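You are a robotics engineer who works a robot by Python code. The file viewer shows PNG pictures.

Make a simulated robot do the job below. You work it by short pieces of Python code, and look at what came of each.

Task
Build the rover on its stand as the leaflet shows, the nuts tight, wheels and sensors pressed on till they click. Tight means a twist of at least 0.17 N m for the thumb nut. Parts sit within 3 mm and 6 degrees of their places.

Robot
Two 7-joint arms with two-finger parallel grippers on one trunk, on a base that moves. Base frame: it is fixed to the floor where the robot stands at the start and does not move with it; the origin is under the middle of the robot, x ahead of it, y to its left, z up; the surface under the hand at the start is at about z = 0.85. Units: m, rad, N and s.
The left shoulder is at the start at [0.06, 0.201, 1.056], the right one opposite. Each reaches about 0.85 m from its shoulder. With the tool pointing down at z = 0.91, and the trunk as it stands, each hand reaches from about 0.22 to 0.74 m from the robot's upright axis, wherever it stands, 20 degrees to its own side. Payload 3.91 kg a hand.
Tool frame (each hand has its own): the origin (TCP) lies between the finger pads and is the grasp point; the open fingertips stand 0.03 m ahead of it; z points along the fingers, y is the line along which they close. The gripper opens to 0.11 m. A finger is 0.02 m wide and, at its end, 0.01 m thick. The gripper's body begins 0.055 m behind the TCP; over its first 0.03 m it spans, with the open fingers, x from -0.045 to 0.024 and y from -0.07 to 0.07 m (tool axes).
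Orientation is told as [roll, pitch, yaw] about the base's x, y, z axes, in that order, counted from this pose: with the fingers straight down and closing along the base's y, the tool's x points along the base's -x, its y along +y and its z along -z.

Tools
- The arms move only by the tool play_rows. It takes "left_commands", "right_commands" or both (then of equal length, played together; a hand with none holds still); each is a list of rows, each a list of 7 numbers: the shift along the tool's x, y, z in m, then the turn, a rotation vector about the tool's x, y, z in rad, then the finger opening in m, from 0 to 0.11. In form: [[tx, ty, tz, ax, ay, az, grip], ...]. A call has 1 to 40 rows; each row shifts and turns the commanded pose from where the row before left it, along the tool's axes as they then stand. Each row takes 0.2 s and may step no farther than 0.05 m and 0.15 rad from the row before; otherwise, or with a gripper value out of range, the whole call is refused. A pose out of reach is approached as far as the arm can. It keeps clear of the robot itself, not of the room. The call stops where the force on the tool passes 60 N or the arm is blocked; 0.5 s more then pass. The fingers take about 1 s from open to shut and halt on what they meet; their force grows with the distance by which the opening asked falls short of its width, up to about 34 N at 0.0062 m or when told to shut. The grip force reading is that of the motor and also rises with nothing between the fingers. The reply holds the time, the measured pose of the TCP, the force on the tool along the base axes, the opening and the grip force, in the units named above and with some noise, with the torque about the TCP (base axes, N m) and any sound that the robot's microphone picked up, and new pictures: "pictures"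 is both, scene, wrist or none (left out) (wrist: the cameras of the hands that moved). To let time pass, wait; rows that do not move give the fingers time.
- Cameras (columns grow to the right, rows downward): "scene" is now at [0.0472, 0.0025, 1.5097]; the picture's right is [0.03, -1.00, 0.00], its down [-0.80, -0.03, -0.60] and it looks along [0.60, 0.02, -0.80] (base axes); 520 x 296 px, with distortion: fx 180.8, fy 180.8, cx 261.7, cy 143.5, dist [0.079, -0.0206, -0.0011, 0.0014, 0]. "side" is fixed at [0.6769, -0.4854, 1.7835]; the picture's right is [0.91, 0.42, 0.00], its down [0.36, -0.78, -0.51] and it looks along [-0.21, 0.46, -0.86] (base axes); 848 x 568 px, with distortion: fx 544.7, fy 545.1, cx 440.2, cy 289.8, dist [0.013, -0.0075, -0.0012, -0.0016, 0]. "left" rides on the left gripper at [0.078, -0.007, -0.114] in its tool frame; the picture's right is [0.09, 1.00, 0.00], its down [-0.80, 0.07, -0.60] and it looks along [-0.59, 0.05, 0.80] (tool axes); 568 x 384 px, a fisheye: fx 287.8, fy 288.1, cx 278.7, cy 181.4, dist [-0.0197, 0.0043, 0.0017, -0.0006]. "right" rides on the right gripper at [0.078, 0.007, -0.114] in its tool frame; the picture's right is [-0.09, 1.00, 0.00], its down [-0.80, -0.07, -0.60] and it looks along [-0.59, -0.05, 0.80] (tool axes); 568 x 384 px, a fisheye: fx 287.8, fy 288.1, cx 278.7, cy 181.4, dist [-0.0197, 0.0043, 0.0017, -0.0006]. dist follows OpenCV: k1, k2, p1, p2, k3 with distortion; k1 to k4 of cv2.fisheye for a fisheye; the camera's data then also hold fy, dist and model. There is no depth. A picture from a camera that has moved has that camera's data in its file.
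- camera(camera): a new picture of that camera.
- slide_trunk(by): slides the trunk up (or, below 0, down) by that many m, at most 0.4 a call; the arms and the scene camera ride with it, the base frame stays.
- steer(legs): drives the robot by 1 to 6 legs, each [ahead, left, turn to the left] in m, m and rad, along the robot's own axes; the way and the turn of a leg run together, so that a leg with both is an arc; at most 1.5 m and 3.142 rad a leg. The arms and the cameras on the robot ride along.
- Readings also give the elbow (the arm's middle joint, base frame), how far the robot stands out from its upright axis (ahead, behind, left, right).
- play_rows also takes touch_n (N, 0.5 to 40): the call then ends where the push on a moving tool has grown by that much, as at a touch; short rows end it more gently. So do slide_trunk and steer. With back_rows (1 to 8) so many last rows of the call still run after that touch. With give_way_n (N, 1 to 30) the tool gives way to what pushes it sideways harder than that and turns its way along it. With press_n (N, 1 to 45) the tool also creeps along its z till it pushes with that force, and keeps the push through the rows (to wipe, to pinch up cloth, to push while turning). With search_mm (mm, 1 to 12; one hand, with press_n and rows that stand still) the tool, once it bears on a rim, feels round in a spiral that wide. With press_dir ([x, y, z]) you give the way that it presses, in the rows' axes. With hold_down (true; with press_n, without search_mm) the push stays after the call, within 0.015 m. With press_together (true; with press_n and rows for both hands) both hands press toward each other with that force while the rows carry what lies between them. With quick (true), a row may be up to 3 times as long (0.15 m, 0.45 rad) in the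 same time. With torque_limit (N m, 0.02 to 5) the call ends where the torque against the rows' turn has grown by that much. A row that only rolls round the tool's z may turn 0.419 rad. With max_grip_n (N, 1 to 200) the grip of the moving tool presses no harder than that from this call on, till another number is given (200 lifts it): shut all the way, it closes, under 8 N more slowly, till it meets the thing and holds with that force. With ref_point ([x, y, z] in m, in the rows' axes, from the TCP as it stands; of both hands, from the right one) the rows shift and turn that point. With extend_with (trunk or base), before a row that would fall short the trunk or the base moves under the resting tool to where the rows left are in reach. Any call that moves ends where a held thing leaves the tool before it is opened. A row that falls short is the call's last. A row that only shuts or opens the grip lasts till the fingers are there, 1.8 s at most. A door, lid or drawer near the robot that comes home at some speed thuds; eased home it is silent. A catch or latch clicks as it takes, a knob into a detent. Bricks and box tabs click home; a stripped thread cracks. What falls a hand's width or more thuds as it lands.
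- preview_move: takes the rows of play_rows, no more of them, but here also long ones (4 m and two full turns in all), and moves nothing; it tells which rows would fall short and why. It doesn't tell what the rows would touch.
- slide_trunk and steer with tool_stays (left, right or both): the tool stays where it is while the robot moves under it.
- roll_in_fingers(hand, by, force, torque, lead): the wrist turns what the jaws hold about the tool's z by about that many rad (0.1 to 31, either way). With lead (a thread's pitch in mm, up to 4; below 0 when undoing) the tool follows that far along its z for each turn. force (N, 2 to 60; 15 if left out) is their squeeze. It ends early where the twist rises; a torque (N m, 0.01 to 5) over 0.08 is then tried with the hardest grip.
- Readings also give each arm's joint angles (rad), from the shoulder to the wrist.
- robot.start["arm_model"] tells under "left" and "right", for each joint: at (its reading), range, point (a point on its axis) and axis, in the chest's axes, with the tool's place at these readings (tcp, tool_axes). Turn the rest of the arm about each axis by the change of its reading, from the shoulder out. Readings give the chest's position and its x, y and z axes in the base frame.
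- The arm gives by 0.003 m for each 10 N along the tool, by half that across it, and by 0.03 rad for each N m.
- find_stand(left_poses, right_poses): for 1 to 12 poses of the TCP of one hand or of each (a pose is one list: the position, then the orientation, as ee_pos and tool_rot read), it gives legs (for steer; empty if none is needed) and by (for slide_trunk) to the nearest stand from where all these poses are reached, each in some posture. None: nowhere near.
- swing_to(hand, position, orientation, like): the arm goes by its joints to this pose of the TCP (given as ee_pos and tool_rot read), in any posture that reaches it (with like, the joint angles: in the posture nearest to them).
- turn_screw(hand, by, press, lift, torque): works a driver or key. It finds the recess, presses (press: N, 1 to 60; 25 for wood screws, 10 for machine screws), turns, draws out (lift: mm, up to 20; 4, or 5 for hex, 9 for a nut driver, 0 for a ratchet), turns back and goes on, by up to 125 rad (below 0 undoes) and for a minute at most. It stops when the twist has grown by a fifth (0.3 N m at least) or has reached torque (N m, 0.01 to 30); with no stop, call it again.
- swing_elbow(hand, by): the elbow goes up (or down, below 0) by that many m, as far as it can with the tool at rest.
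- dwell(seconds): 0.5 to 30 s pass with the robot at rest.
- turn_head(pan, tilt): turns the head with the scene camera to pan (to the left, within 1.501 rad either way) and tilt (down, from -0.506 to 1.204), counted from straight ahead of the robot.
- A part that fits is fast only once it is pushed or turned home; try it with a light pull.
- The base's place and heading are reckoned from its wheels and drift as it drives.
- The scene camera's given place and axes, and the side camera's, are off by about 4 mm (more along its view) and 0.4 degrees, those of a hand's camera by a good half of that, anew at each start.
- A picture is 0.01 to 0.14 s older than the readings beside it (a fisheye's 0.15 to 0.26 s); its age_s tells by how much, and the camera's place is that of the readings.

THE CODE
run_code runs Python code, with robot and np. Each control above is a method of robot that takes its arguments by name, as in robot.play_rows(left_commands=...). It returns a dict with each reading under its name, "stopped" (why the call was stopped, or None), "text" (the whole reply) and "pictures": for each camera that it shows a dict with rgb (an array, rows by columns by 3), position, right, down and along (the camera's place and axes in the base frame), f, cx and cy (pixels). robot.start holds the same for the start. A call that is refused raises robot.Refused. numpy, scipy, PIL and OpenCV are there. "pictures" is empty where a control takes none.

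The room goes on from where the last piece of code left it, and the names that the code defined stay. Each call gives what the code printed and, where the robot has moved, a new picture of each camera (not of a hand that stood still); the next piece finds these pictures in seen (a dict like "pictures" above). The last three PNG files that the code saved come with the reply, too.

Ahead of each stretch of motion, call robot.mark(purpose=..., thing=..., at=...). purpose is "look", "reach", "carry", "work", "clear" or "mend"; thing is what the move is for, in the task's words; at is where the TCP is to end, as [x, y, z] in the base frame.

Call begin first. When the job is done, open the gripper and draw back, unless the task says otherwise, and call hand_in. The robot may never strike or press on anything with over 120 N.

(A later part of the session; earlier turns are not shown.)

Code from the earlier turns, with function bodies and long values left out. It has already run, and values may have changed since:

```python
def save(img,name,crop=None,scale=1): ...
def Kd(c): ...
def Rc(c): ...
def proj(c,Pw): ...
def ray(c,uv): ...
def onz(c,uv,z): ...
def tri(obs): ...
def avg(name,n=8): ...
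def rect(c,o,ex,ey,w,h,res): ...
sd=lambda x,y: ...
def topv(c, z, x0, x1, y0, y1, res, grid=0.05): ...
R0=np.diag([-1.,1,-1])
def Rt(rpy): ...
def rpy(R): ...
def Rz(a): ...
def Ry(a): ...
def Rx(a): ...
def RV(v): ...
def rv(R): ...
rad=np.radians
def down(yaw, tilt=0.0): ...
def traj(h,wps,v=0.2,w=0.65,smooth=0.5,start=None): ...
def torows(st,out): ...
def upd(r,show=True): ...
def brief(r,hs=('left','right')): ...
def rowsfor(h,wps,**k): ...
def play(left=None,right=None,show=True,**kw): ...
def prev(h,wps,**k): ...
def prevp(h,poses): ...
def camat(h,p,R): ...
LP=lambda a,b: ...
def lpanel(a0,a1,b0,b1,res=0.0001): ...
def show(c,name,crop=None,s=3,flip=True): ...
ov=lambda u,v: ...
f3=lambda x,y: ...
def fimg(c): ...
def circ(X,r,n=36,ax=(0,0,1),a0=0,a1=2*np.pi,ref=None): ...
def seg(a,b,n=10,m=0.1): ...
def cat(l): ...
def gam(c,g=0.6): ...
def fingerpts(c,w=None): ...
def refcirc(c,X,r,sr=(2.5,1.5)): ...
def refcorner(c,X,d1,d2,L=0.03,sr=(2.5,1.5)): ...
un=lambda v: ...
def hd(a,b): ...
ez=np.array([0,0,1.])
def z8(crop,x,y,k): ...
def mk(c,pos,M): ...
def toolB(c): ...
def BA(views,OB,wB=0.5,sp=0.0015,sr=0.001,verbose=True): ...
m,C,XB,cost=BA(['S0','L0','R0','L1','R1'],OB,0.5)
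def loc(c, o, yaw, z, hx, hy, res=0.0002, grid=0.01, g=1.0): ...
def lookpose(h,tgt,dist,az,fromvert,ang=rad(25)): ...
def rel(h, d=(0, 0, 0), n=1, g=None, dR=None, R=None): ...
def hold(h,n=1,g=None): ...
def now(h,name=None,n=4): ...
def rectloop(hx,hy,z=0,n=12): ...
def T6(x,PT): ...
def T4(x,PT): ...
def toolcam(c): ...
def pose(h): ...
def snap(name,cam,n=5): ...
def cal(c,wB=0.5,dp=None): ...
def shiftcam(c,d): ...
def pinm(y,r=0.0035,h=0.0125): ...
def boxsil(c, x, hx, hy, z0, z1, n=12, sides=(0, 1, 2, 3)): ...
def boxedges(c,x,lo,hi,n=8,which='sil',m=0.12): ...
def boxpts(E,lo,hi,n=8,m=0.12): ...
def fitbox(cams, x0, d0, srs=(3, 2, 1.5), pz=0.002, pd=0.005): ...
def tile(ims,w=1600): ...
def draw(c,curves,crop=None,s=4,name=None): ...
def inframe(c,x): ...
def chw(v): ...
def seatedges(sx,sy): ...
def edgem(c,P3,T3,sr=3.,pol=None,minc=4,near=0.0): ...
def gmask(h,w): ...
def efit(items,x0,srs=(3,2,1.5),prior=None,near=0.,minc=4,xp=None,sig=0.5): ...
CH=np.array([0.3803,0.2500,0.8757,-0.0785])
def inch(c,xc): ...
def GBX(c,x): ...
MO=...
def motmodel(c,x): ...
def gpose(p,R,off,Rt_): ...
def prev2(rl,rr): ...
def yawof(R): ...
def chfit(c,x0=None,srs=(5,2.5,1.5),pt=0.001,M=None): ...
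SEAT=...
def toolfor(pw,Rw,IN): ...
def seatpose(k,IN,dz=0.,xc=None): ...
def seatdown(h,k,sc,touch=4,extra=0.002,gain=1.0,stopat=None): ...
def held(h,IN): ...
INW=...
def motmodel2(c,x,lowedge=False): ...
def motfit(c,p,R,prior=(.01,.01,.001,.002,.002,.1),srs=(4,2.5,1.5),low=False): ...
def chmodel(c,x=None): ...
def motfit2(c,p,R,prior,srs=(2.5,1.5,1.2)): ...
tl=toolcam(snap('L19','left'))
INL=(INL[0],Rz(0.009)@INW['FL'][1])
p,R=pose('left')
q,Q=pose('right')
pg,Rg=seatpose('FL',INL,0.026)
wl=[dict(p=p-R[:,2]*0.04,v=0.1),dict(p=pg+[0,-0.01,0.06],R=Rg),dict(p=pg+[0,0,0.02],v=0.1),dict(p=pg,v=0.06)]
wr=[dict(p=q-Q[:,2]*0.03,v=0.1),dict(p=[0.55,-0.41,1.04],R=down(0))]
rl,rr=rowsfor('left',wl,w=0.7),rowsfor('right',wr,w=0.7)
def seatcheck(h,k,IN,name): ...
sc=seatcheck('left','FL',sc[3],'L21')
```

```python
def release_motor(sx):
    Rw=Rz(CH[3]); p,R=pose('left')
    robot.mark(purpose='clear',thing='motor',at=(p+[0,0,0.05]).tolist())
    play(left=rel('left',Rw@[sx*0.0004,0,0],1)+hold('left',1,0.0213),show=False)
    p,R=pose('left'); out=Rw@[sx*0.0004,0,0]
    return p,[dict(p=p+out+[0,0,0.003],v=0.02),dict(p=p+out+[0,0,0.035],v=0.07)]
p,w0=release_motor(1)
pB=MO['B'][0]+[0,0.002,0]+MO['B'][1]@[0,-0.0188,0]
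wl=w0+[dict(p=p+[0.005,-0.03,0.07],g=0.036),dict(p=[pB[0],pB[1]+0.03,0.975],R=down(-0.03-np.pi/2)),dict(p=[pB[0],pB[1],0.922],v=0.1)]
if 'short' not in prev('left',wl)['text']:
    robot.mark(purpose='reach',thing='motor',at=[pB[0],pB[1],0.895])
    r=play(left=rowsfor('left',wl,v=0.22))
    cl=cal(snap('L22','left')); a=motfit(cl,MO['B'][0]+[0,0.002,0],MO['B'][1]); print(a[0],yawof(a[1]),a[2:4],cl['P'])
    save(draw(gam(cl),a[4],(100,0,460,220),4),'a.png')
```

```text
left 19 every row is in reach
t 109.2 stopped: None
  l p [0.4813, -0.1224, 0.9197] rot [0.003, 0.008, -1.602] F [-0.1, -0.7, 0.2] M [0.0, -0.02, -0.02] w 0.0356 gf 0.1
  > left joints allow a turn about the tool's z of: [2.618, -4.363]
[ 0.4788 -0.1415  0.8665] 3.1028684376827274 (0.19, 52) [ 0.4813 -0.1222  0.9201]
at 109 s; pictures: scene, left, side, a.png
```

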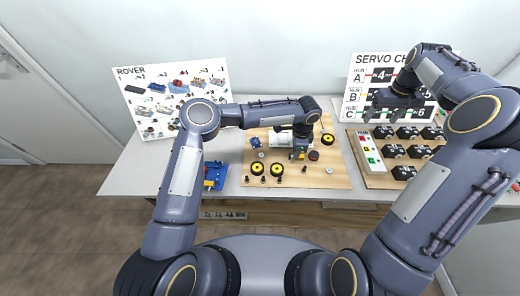

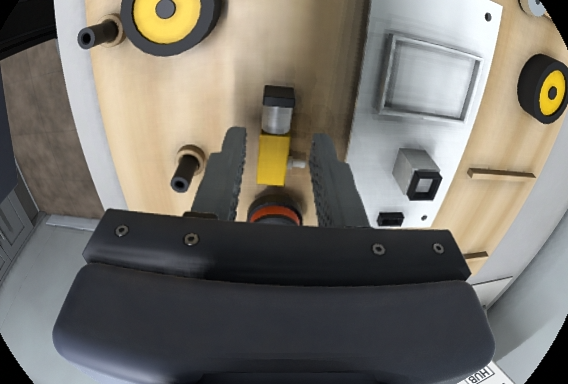

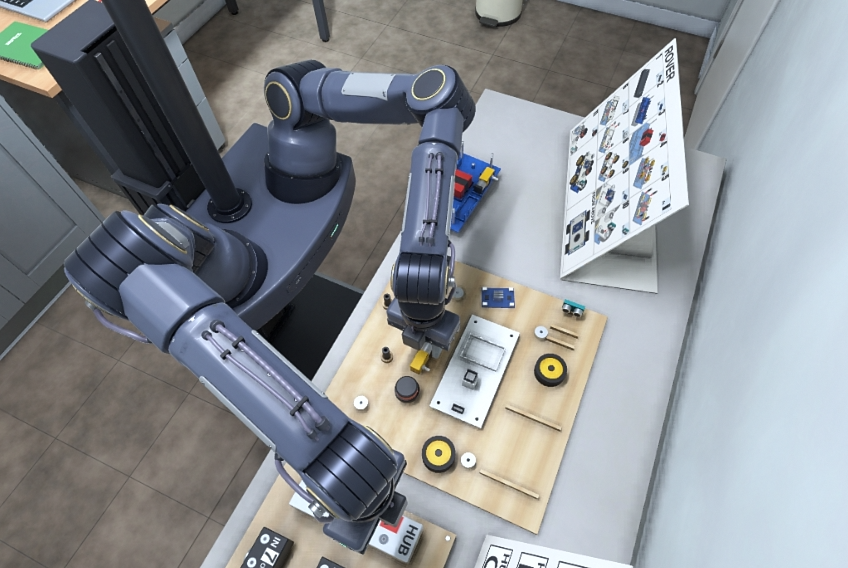

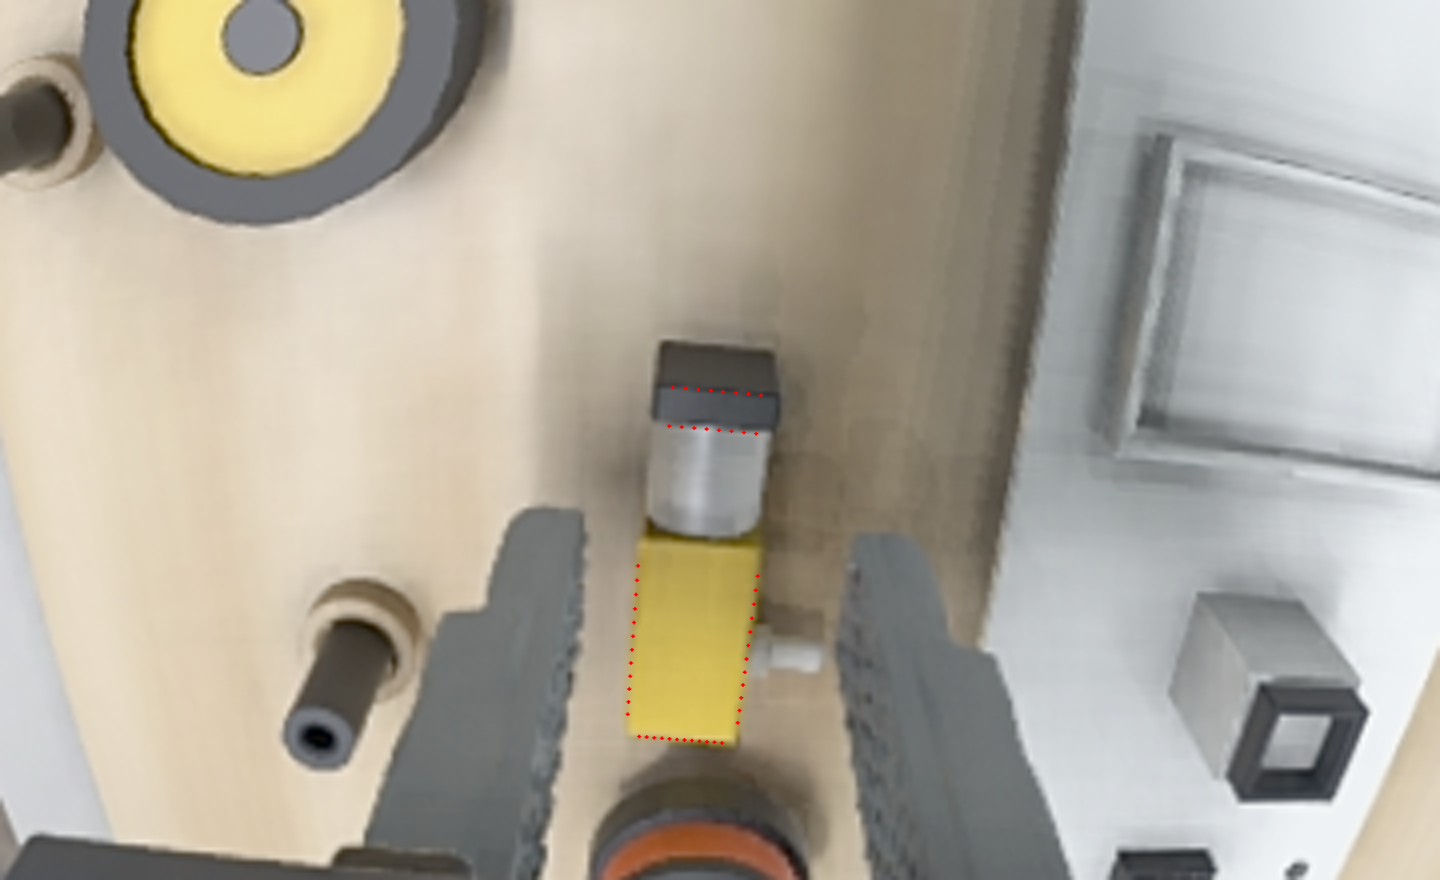

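```python
pl=a[0]+a[1]@[0,-0.0192,0.0283]
r=play(left=rowsfor('left',[dict(p=pl+[0,0,0.015],R=down(yawof(a[1])+np.pi/2-0.008),v=0.06),dict(p=pl,v=0.05)],smooth=0.3)+hold('left',1,0.))
tl=toolcam(snap('L23','left')); INL=motfit(tl,np.array([0.0192,0,-0.0283]),Rz(-np.pi/2+0.008),prior=(.003,.001,.002,.003,.003,.005)); print(INL[0],yawof(INL[1]),INL[2:4])
if abs(r['left_width']-0.018)<0.001:
    INL=(INL[0],Rz(-np.pi/2+0.008)); pg,Rg=seatpose('FR',INL,0.026); p,R=pose('left')
    wl=[dict(p=p+[0,0,0.05],v=0.1),dict(p=[p[0]-0.01,p[1]+0.04,0.99]),dict(p=pg+[0.005,-0.025,0.05],R=Rg),dict(p=pg+[0,0,0.02],v=0.1),dict(p=pg,v=0.06)]
    robot.mark(purpose='carry',thing='motor',at=(pg-[0,0,0.026]).tolist())
    r=play(left=rowsfor('left',wl))
    def seatcheck2(h,k,IN,name):
        global motfit2
        m2=motfit2; motfit2=lambda t,p,R,pr:motfit(t,p,R,prior=pr,srs=(2.5,1.5))
        try: return seatcheck(h,k,IN,name)
        finally: motfit2=m2
    sc=seatcheck2('left','FR',INL,'L24')
    cf=inframe(sc[4],sc[2]); save(np.rot90(loc(cf,[0.0,-0.03],0,0.005,0.065,0.065,0.0001,grid=0.005,g=0.6),-1).copy(),'b.png')
```

```text
t 111.2 stopped: None
  l p [0.4795, -0.1236, 0.8943] rot [-0.003, -0.003, -1.614] F [0.2, -0.4, 0.2] M [-0.03, -0.01, -0.01] w 0.0179 gf 33.6
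  > left joints allow a turn about the tool's z of: [2.618, -4.363]
[ 0.0189 -0.     -0.0277] -1.5636538042487347 (0.21, 36)
t 115.7 stopped: None
  l p [0.4183, 0.2133, 0.944] rot [0.001, -0.005, -1.649] F [-0.5, -0.2, -1.0] M [0.04, 0.04, 0.01] w 0.0178 gf 33.2
  > left joints allow a turn about the tool's z of: [2.269, -4.189]
chassis [ 0.3807  0.2483  0.8781 -0.     -0.     -0.0686] 0.14 25 in hand [ 0.0188 -0.     -0.0278] (0.19, 36)
motor - seat [-0.0024  0.0003  0.0271] rot [-0.0045 -0.0005 -0.0028]
at 116 s; pictures: scene, left, side, a.png, b.png
```

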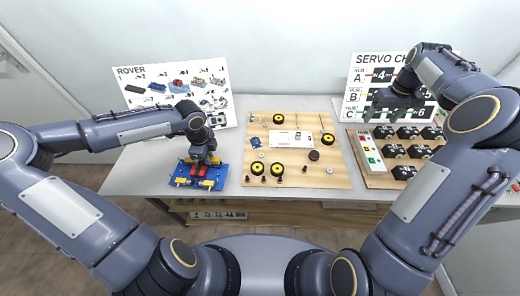

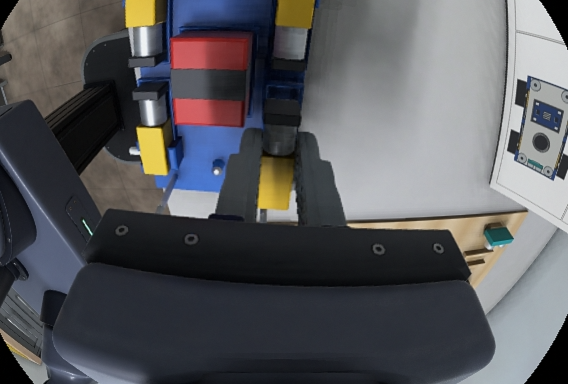

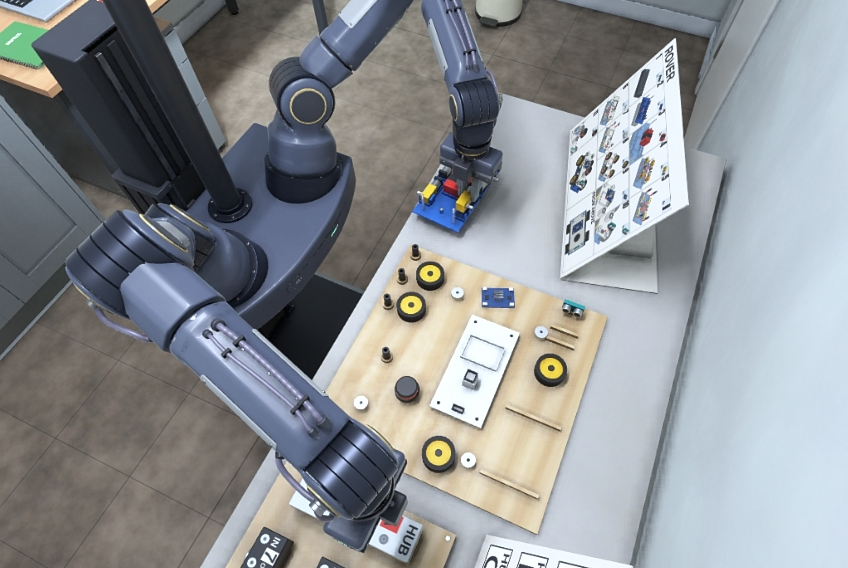

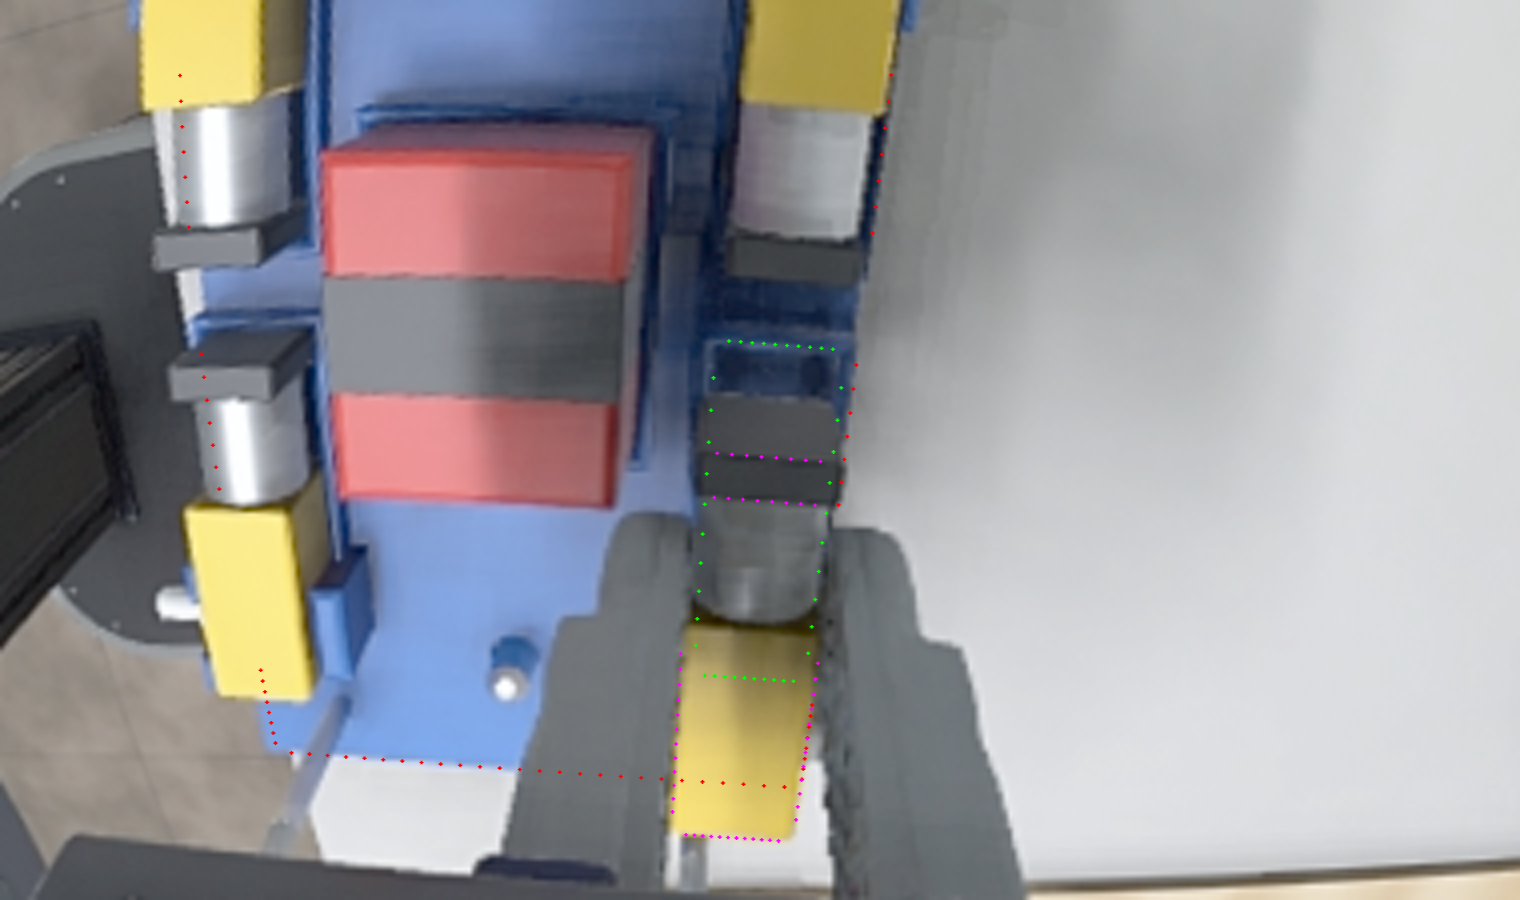

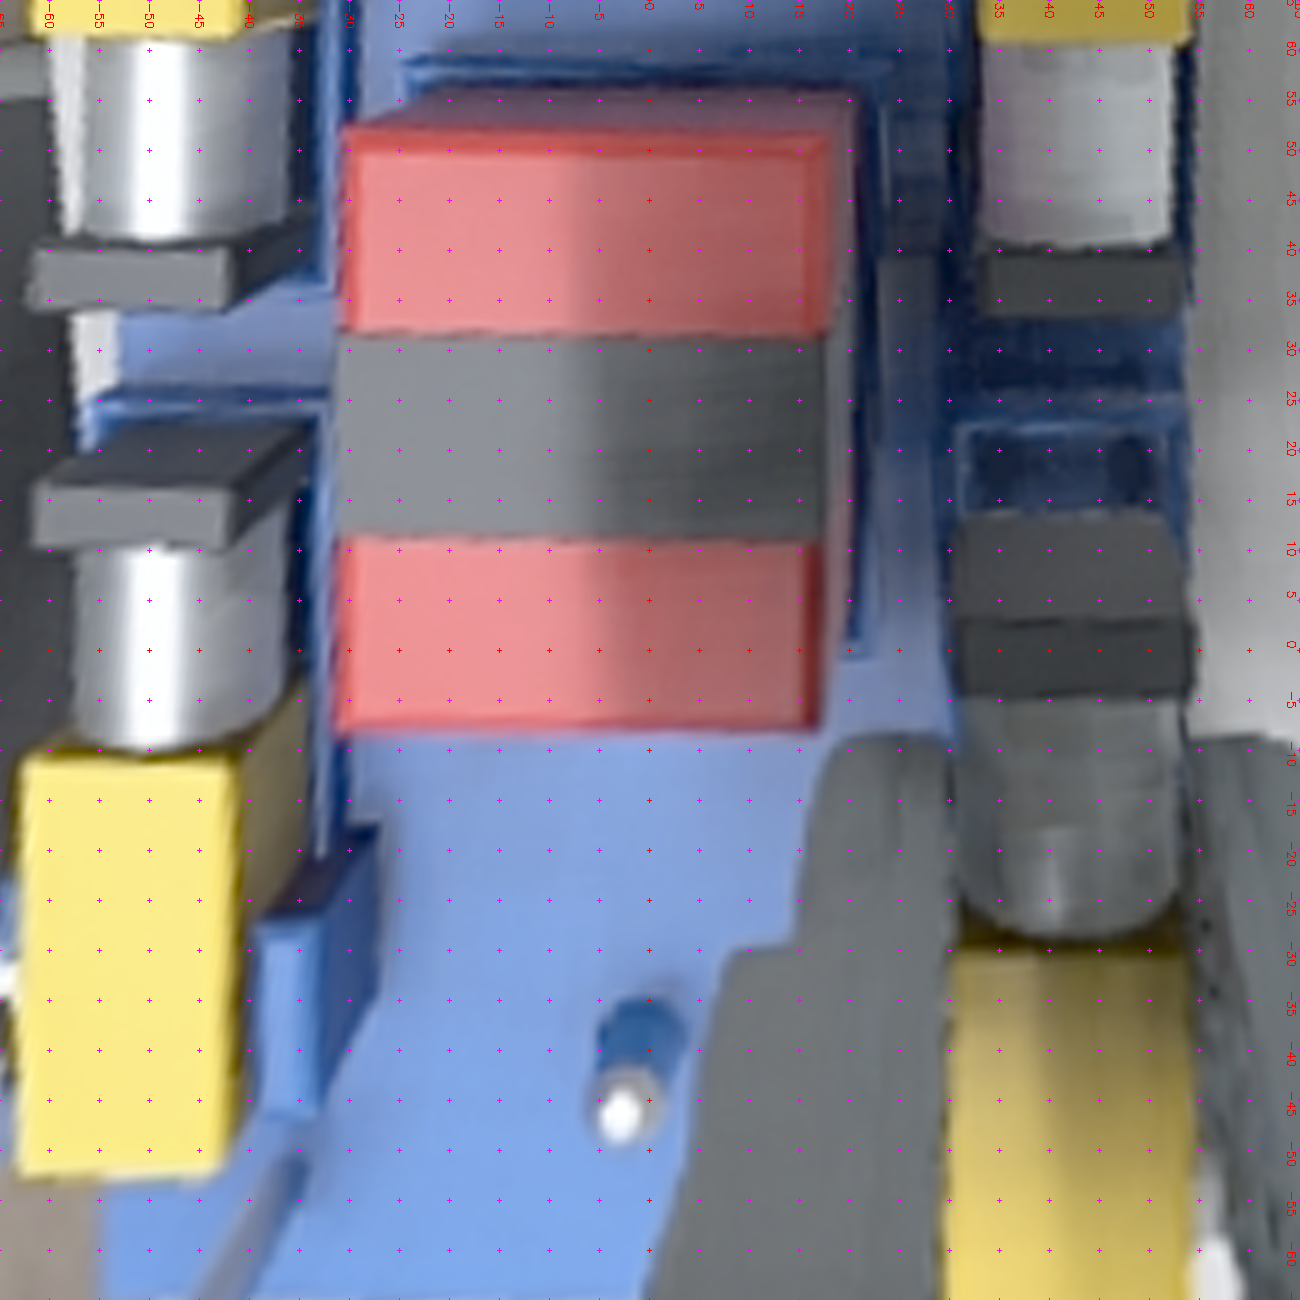

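```python
c=sc[4]
M=cat([seg([-0.055,-0.1,0],[0.0,-0.1,0],16,0.03),seg([-0.055,-0.09,0],[-0.055,-0.1,0],5),seg([-0.055,-0.001,0],[-0.055,0.007,0],4),seg([0.055,0.03,0],[0.055,-0.03,0],16)])
xc,e,n=efit([(c,lambda x:T6(x,M),'blue')],[*CH[:3],0,0,-0.0795],srs=(4,2,1.5),prior=[.01,.01,.001,.001,.001,.003]); print(xc,e,n)
I2=sc[3]; Pu,Ru=inch(c,xc); err=Pu+Ru@I2[0]-SEAT['FR'][0]; er=rv(Ru@I2[1]@SEAT['FR'][1].T); print(err,er)
cf=inframe(c,xc); save(np.rot90(loc(cf,[0.0,-0.04],0,0.005,0.065,0.075,0.00012,grid=0.005,g=0.6),-1).copy(),'b.png')
sc=(err,er,xc,I2,c)
```

```text
[ 0.3804  0.2488  0.8791 -0.0001  0.0001 -0.0818] 0.19 31
[-0.0014  0.0004  0.0261] [-0.0044 -0.0006  0.0104]
at 116 s; pictures: b.png
```

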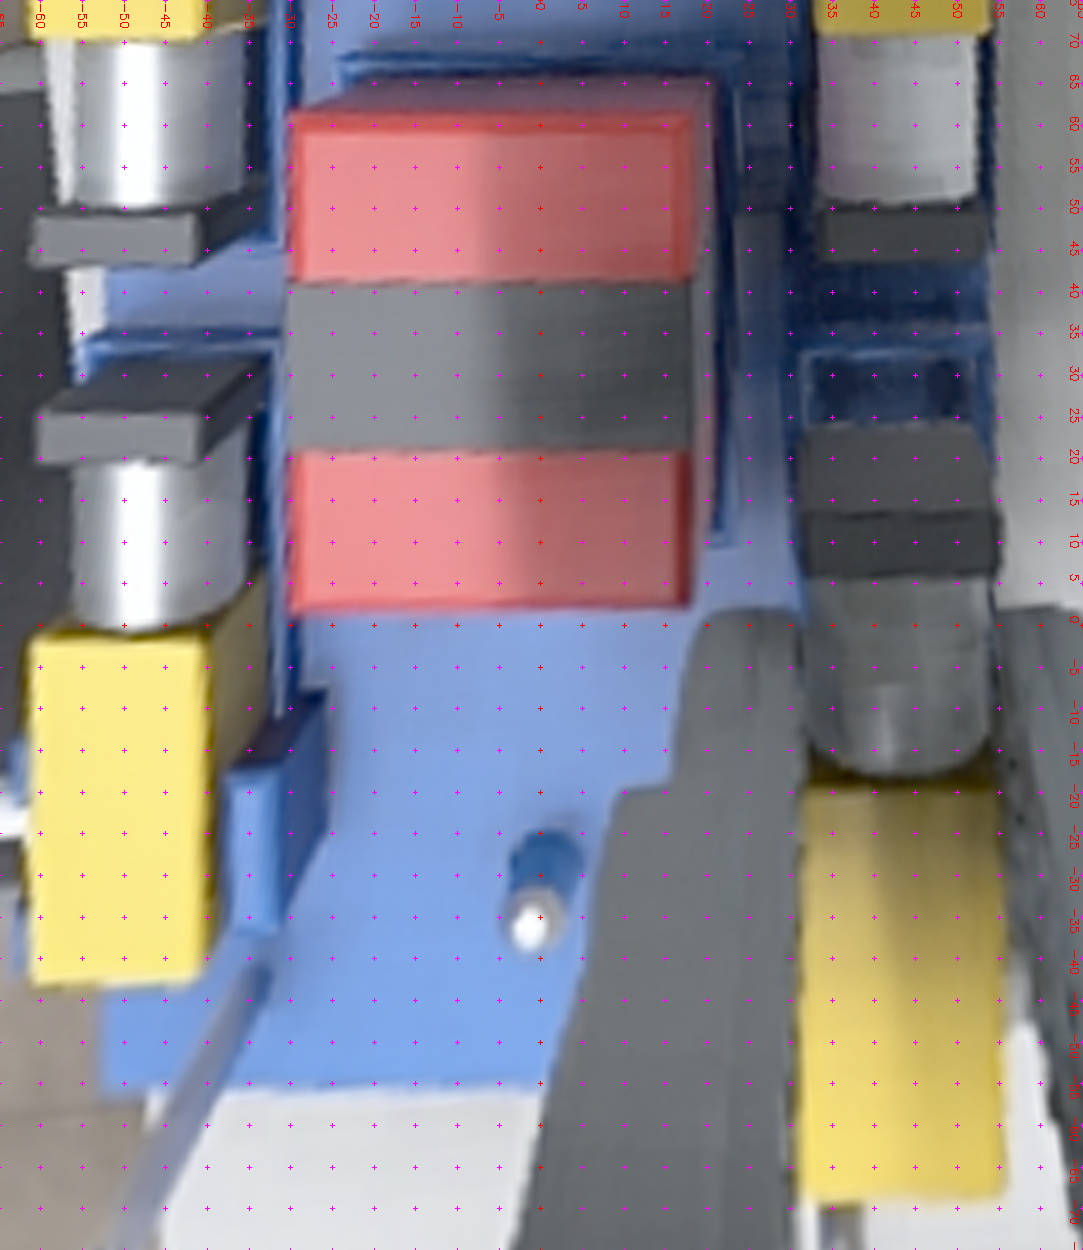

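```python
sc=(np.array([-0.0011,-0.0006,0.0265]),)+sc[1:]
r=seatdown('left','FR',sc,touch=5)
c=cal(snap('L25','left'))
xc,e,n=efit([(c,lambda x:T6(x,M),'blue')],[*CH[:3],0,0,-0.0795],srs=(4,2,1.5),prior=[.01,.01,.001,.001,.001,.003]); print(xc,e,n)
Pu,Ru=inch(c,xc); err=Pu+Ru@I2[0]-SEAT['FR'][0]; er=rv(Ru@I2[1]@SEAT['FR'][1].T); print(err,er)
show(gam(c),'a.png',(100,0,400,225),4)
```

```text
t 118.2 stopped: stopped in row 9 (left hand): the force on the tool changed by as much as was asked; the commanded pose now lies on the row's line, as far along as the tool got
  l p [0.4207, 0.2151, 0.918] rot [-0.001, -0.006, -1.657] F [-0.9, -0.2, -1.2] M [-0.01, 0.01, 0.0] w 0.0178 gf 33.6
  > left joints allow a turn about the tool's z of: [2.269, -5.585]
  > stopped in row 9 (left hand): the force on the tool changed by as much as was asked; the commanded pose now lies on the row's line, as far along as the tool got
[ 0.3809  0.25    0.8785 -0.0001  0.     -0.0815] 0.2 14
[-0.0003  0.001  -0.0001] [-0.0051 -0.0002  0.0007]
at 118 s; pictures: scene, left, side, a.png
```

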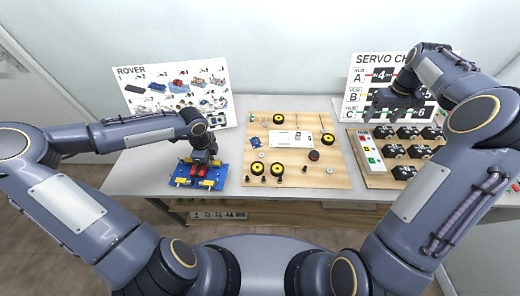

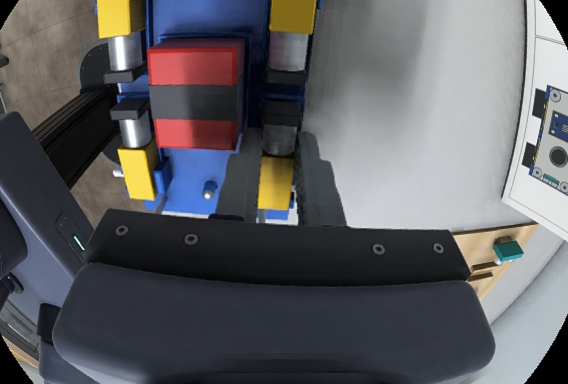

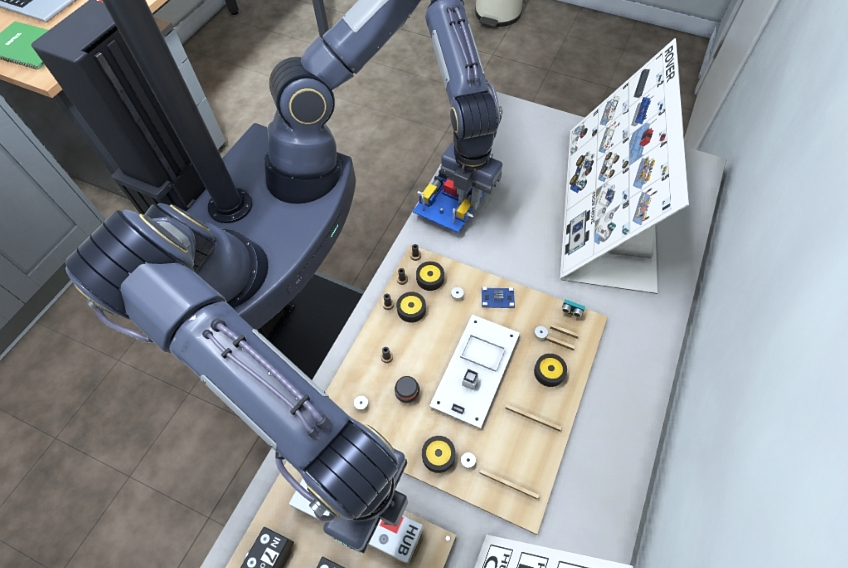

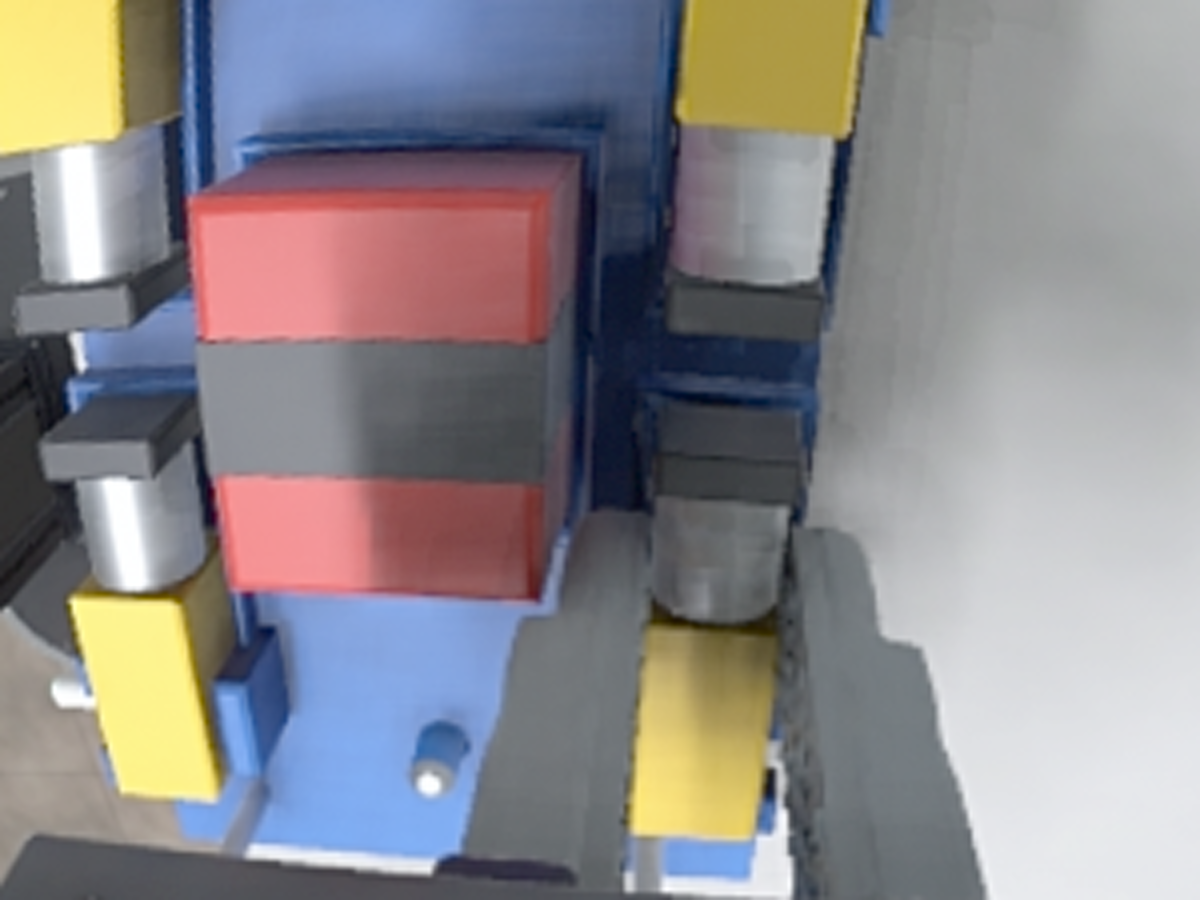

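```python
p,w0=release_motor(1)
SP={k:XB[k]+[0,0.0015,0] for k in('sp1','sp2','sp3','sp4')}
s=SP['sp1']; RS=down(rad(-94.5))
wl=w0+[dict(p=p+[-0.005,-0.03,0.065],g=0.024),dict(p=[s[0],s[1]+0.02,0.975],R=RS),dict(p=[s[0],s[1],0.93],v=0.1)]
robot.mark(purpose='reach',thing='spacer',at=[s[0],s[1],0.909])
r=play(left=rowsfor('left',wl))
cl=cal(snap('L26','left'))
def SPM(c,x,L=0.034,ro=0.0055,ri=0.003,lo=0.008):
    # x: top centre. top circles and the two side lines
    d=c['position']-np.array(x[:3]); d[2]=0; d=un(d); t=np.cross(ez,d)
    return cat([circ([0,0,0],ro,20),circ([0,0,0],ri,12),seg(t*ro-[0,0,0.002],t*ro-[0,0,L-lo],8),seg(-t*ro-[0,0,0.002],-t*ro-[0,0,L-lo],8)])
def T3(x,M): return M[0]+np.array(x[:3]),M[1]
cur=[]
for k in('sp1','sp2'):
    x,e,n=efit([(cl,lambda x:T3(x,SPM(cl,SP[k],ro=x[3],ri=x[4])))],[*SP[k],0.0055,0.003],srs=(4,2,1.5),prior=[.005,.005,.0005,.001,.001]); print(k,x,e,n); cur.append(T3(x,SPM(cl,SP[k],ro=x[3],ri=x[4])))
print(cl['P'])
draw(gam(cl),cur,(200,40,380,220),6,'a.png')
```

```text
t 122.4 stopped: None
  l p [0.3684, 0.0682, 0.9278] rot [0.0, 0.0, -1.644] F [-0.3, 0.2, -0.2] M [-0.01, 0.01, 0.0] w 0.0237 gf 0.0
  > left joints allow a turn about the tool's z of: [2.793, -5.236]
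sp1 [0.3667 0.0695 0.8893 0.0063 0.0035] 0.11 39
sp2 [0.3674 0.0043 0.8891 0.0063 0.0051] 0.26 34
[0.3684 0.0678 0.9283]
at 122 s; pictures: scene, left, side, a.png
```

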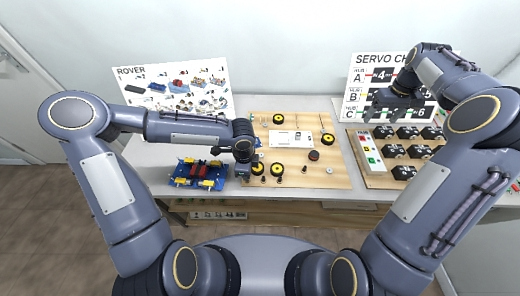

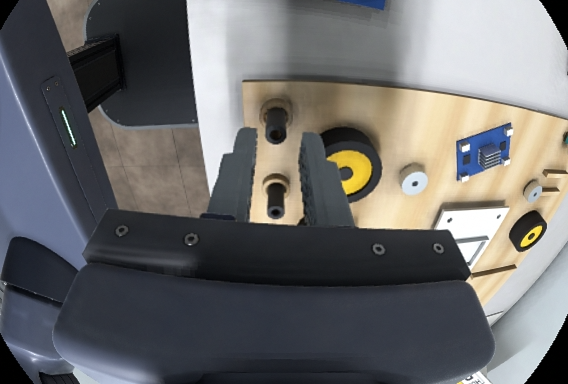

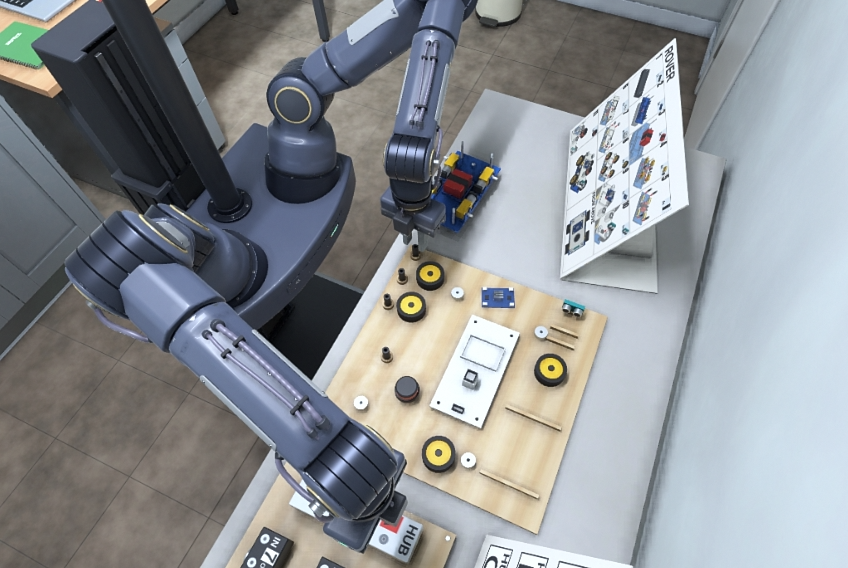

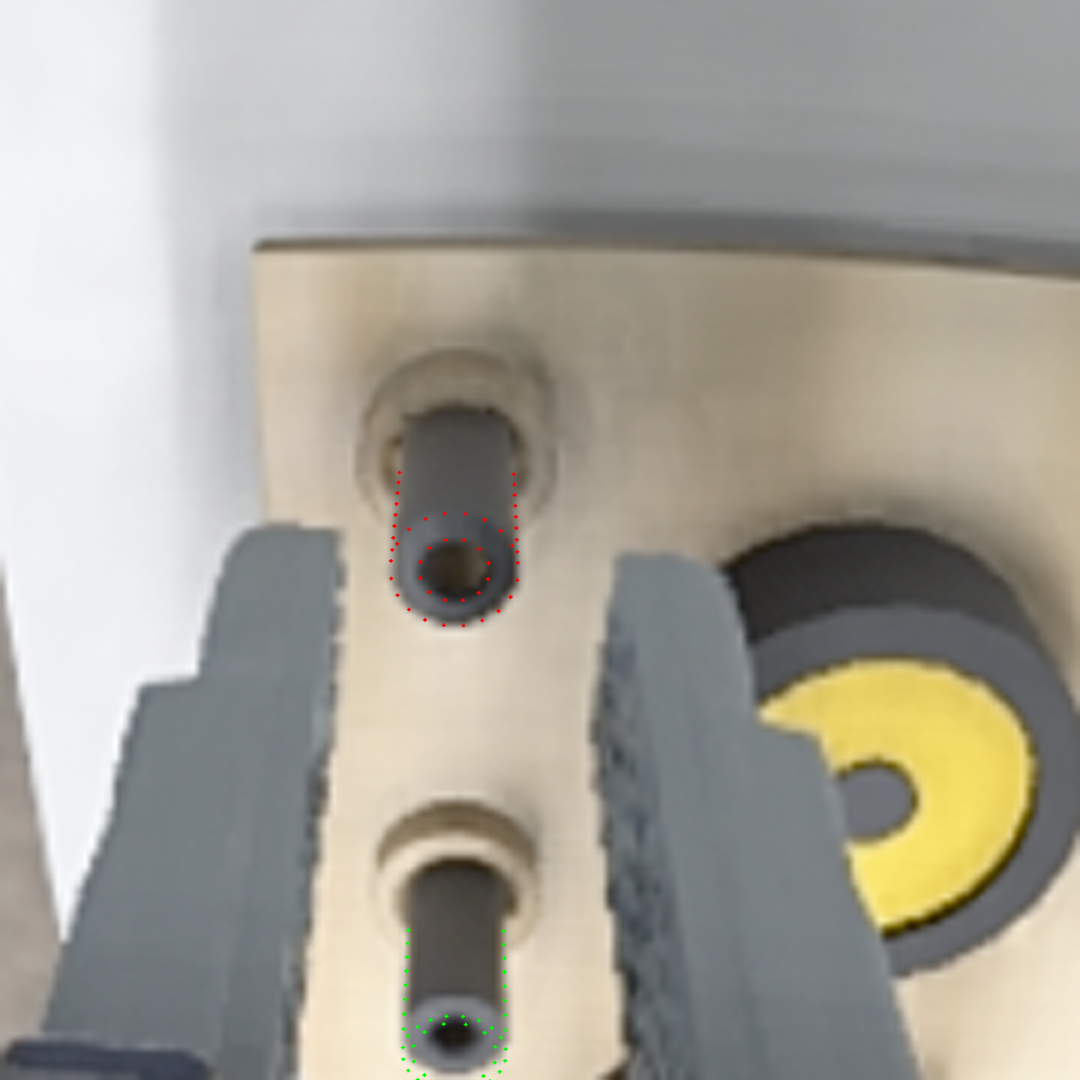

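```python
def spfit(c,x0,srs=(4,2,1.5),pz=0.0005):
    M=SPM(c,x0,ro=0.0063,ri=0.0035); x,e,n=efit([(c,lambda x:T3(x,M))],x0,srs=srs,prior=[.005,.005,pz]); return x,e,n,T3(x,M)
def sp_grip(x):
    pl=np.array(x[:3])+[0,0,0.018]
    r=play(left=rowsfor('left',[dict(p=pl+[0,0,0.013],R=RS,v=0.05),dict(p=pl,v=0.05)],smooth=0.3)+hold('left',1,0.))
    tl=toolcam(snap('tmp','left')); I=spfit(tl,[0,0,-0.018],pz=0.001); print('in hand',I[:3]); return I,r
def sp_carry(I,sx,sy):
    p,R=pose('left'); pg=chw([sx*0.036,sy*0.086,0.0485+0.006+0.034])-RS@R0@I[0]
    dirn=un(np.r_[(pg-p)[:2],0])
    robot.mark(purpose='carry',thing='spacer',at=(pg-[0,0,0.054]).tolist())
    return play(left=rowsfor('left',[dict(p=p+[0,0,0.02],v=0.06),dict(p=p+[0,0,0.05],v=0.12),dict(p=np.r_[p[:2],1.0]+dirn*0.02),dict(p=np.r_[pg[:2],1.0]-dirn*0.01,R=RS),dict(p=pg,v=0.07)],smooth=0.4))
def chmodel2(c):
    cl=Rz(CH[3]).T@(c['position']-CH[:3]); l=[]; th=-0.003
    for sy in(-1,1):
        z=th if cl[1]*sy>0.1 else 0; l.append(seg([-0.055,sy*0.1,z],[0.055,sy*0.1,z],26,0.03))
    for sx in(-1,1):
        out=cl[0]*sx>0.055
        for sy in(-1,1):
            y0=0.078 if (cl[1]*sy>0.06 or abs(cl[0]-sx*0.055)<0.03) else 0.088
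            l.append(seg([sx*0.055,sy*y0,th*out],[sx*0.055,sy*0.1,th*out],8))
    return cat(l)
def chfit2(c,M=None):
    M=chmodel2(c) if M is None else M
    x,e,n=efit([(c,lambda x:T6(x,M),'blue')],[*CH[:3],0,0,-0.0795],srs=(5,2.5,1.5),prior=[.01,.01,.0015,.001,.001,.003]); return x,e,n,T6(x,M)
def sp_check(I,sx,sy,name):
    c0=snap(name,'left'); c=cal(c0); xc,e,n,M=chfit2(c); t=toolcam(c0); I=spfit(t,I[0],srs=(2,1.5),pz=0.0003)
    Pu,Ru=inch(c,xc); bot=Pu+Ru@(I[0]-[0,0,0.034]); err=bot-[sx*0.036,sy*0.086,0]
    print('chassis',xc,e,n,'in hand',I[:3],'\nbottom - stud foot',err,'tilt',rv(Ru@Rz(-yawof(Ru))))
    W=lambda m:(c['P']+m[0]@(c['R']@R0).T,m[1])
    ST_=cat([circ([a_*0.036,b_*0.086,z],0.0025,10) for a_ in(-1,1) for b_ in(-1,1) for z in(0.046,)])
    draw(gam(c,0.5),[M,T6(xc,ST_),W(I[3]),W(circ(I[0]-[0,0,0.034],0.0063,16))],(110,0,450,225),4,'a.png')
    return err,xc,I,c
x=spfit(cl,SP['sp1'])[0]
I,r=sp_grip(x)
if abs(r['left_width']-0.012)<0.002:
    r=sp_carry(I,1,1); sk=sp_check(I,1,1,'L27')
```

```text
t 124.2 stopped: None
  l p [0.3665, 0.0693, 0.9088] rot [0.007, 0.001, -1.652] F [0.7, 0.1, -1.0] M [0.0, -0.01, -0.03] w 0.0116 gf 34.5
  > left joints allow a turn about the tool's z of: [2.793, -5.236]
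in hand (array([ 0.0004, -0.0001, -0.0178]), 0.24, 24)
t 127.4 stopped: None
  l p [0.4231, 0.3354, 0.9834] rot [-0.004, -0.004, -1.653] F [-0.4, -0.1, -0.2] M [-0.04, -0.01, -0.02] w 0.0116 gf 33.6
  > left joints allow a turn about the tool's z of: [1.92, -4.538]
chassis [ 0.3797  0.2493  0.8773 -0.      0.     -0.0789] 0.1 42 in hand (array([ 0.0005,  0.0001, -0.0178]), 0.16, 22) 
bottom - stud foot [0.0002 0.0018 0.0534] tilt [-0.0037  0.0041 -0.    ]
at 127 s; pictures: scene, left, side, a.png
```

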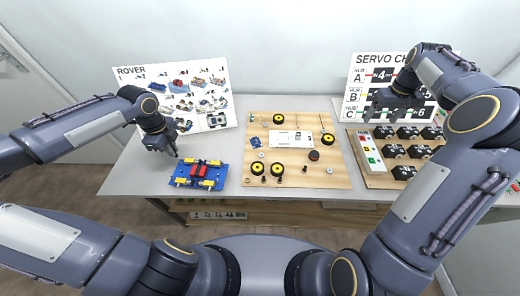

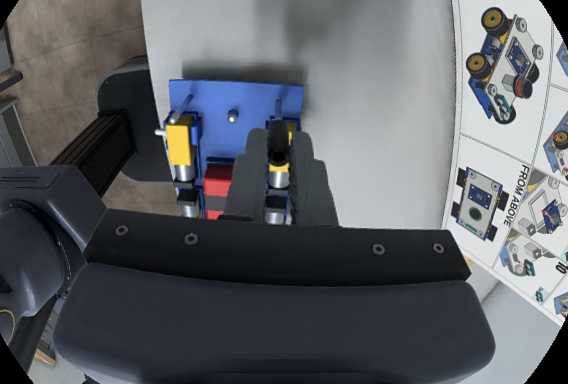

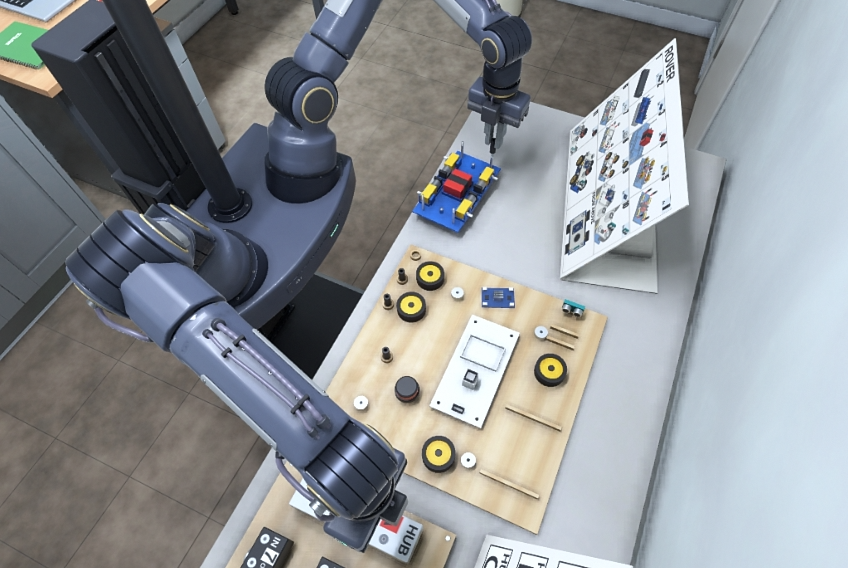

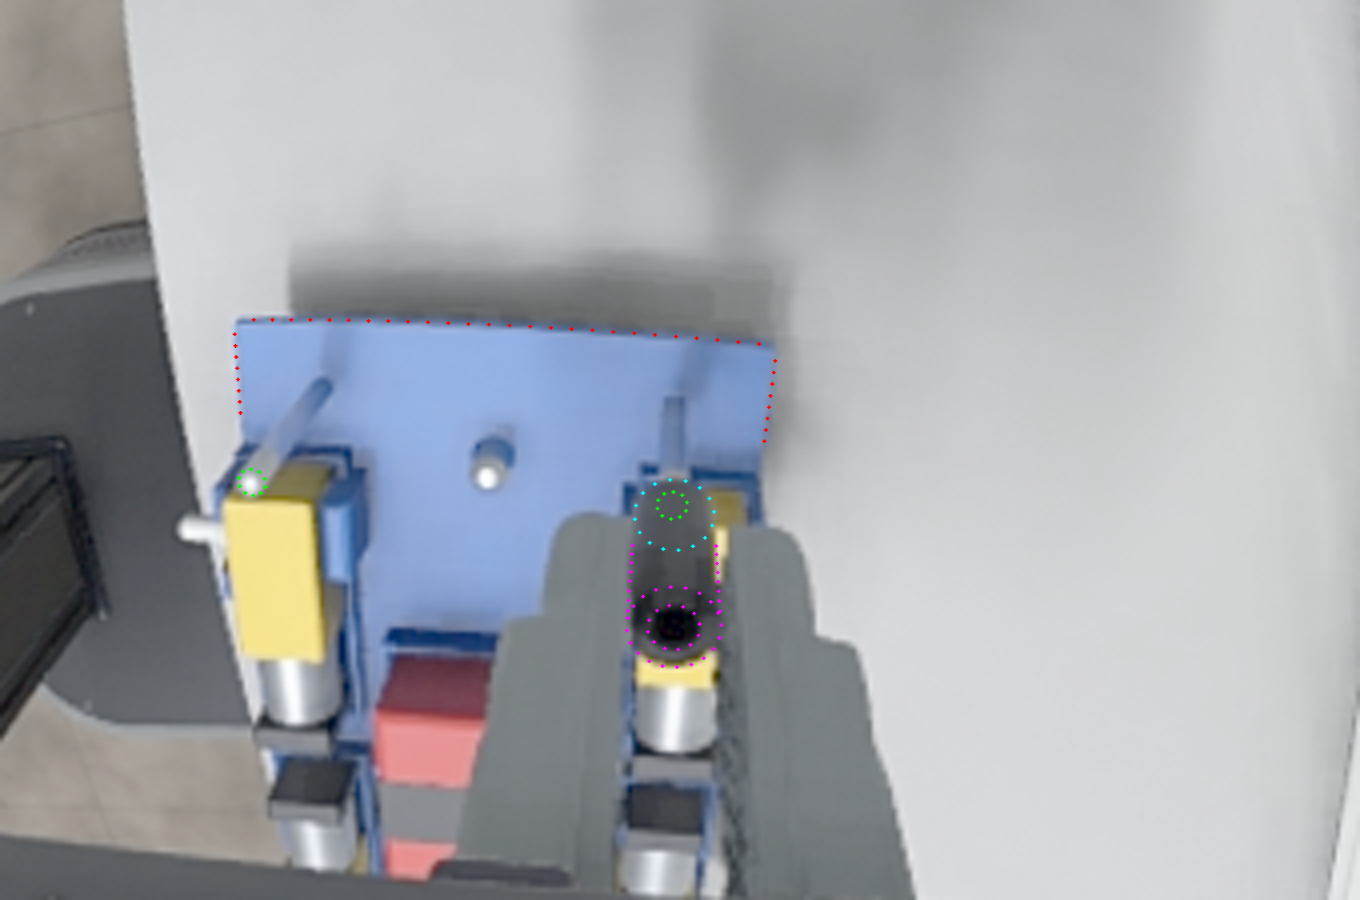

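```python
def sp_down(sk,touch=6):
    err,xc,I,c=sk; Rw=RV(xc[3:6])
    rows=rel('left',Rw@[-err[0],-err[1],-0.001],2)+rel('left',(0,0,-(err[2]-0.001)-0.002),11)
    p0=pose('left')[0]; r=play(left=rows,touch_n=touch); p1=pose('left')[0]; print('went down',p0[2]-p1[2],'of',err[2]); return r,err[2]-(p0[2]-p1[2])
r,left_=sp_down(sk)
show(gam(snap('tmp','left'),0.5),'a.png',(140,20,420,225),4)
```

```text
t 129.3 stopped: stopped in row 7 (left hand): the force on the tool changed by as much as was asked; the commanded pose now lies on the row's line, as far along as the tool got
  l p [0.4232, 0.3321, 0.9674] rot [-0.004, -0.004, -1.653] F [-1.5, 0.1, -0.3] M [-0.01, 0.01, 0.01] w 0.0116 gf 33.9
  > left joints allow a turn about the tool's z of: [1.92, -4.538]
  > stopped in row 7 (left hand): the force on the tool changed by as much as was asked; the commanded pose now lies on the row's line, as far along as the tool got
went down 0.015272869639522346 of 0.05343123794540927
at 129 s; pictures: scene, left, side, a.png
```

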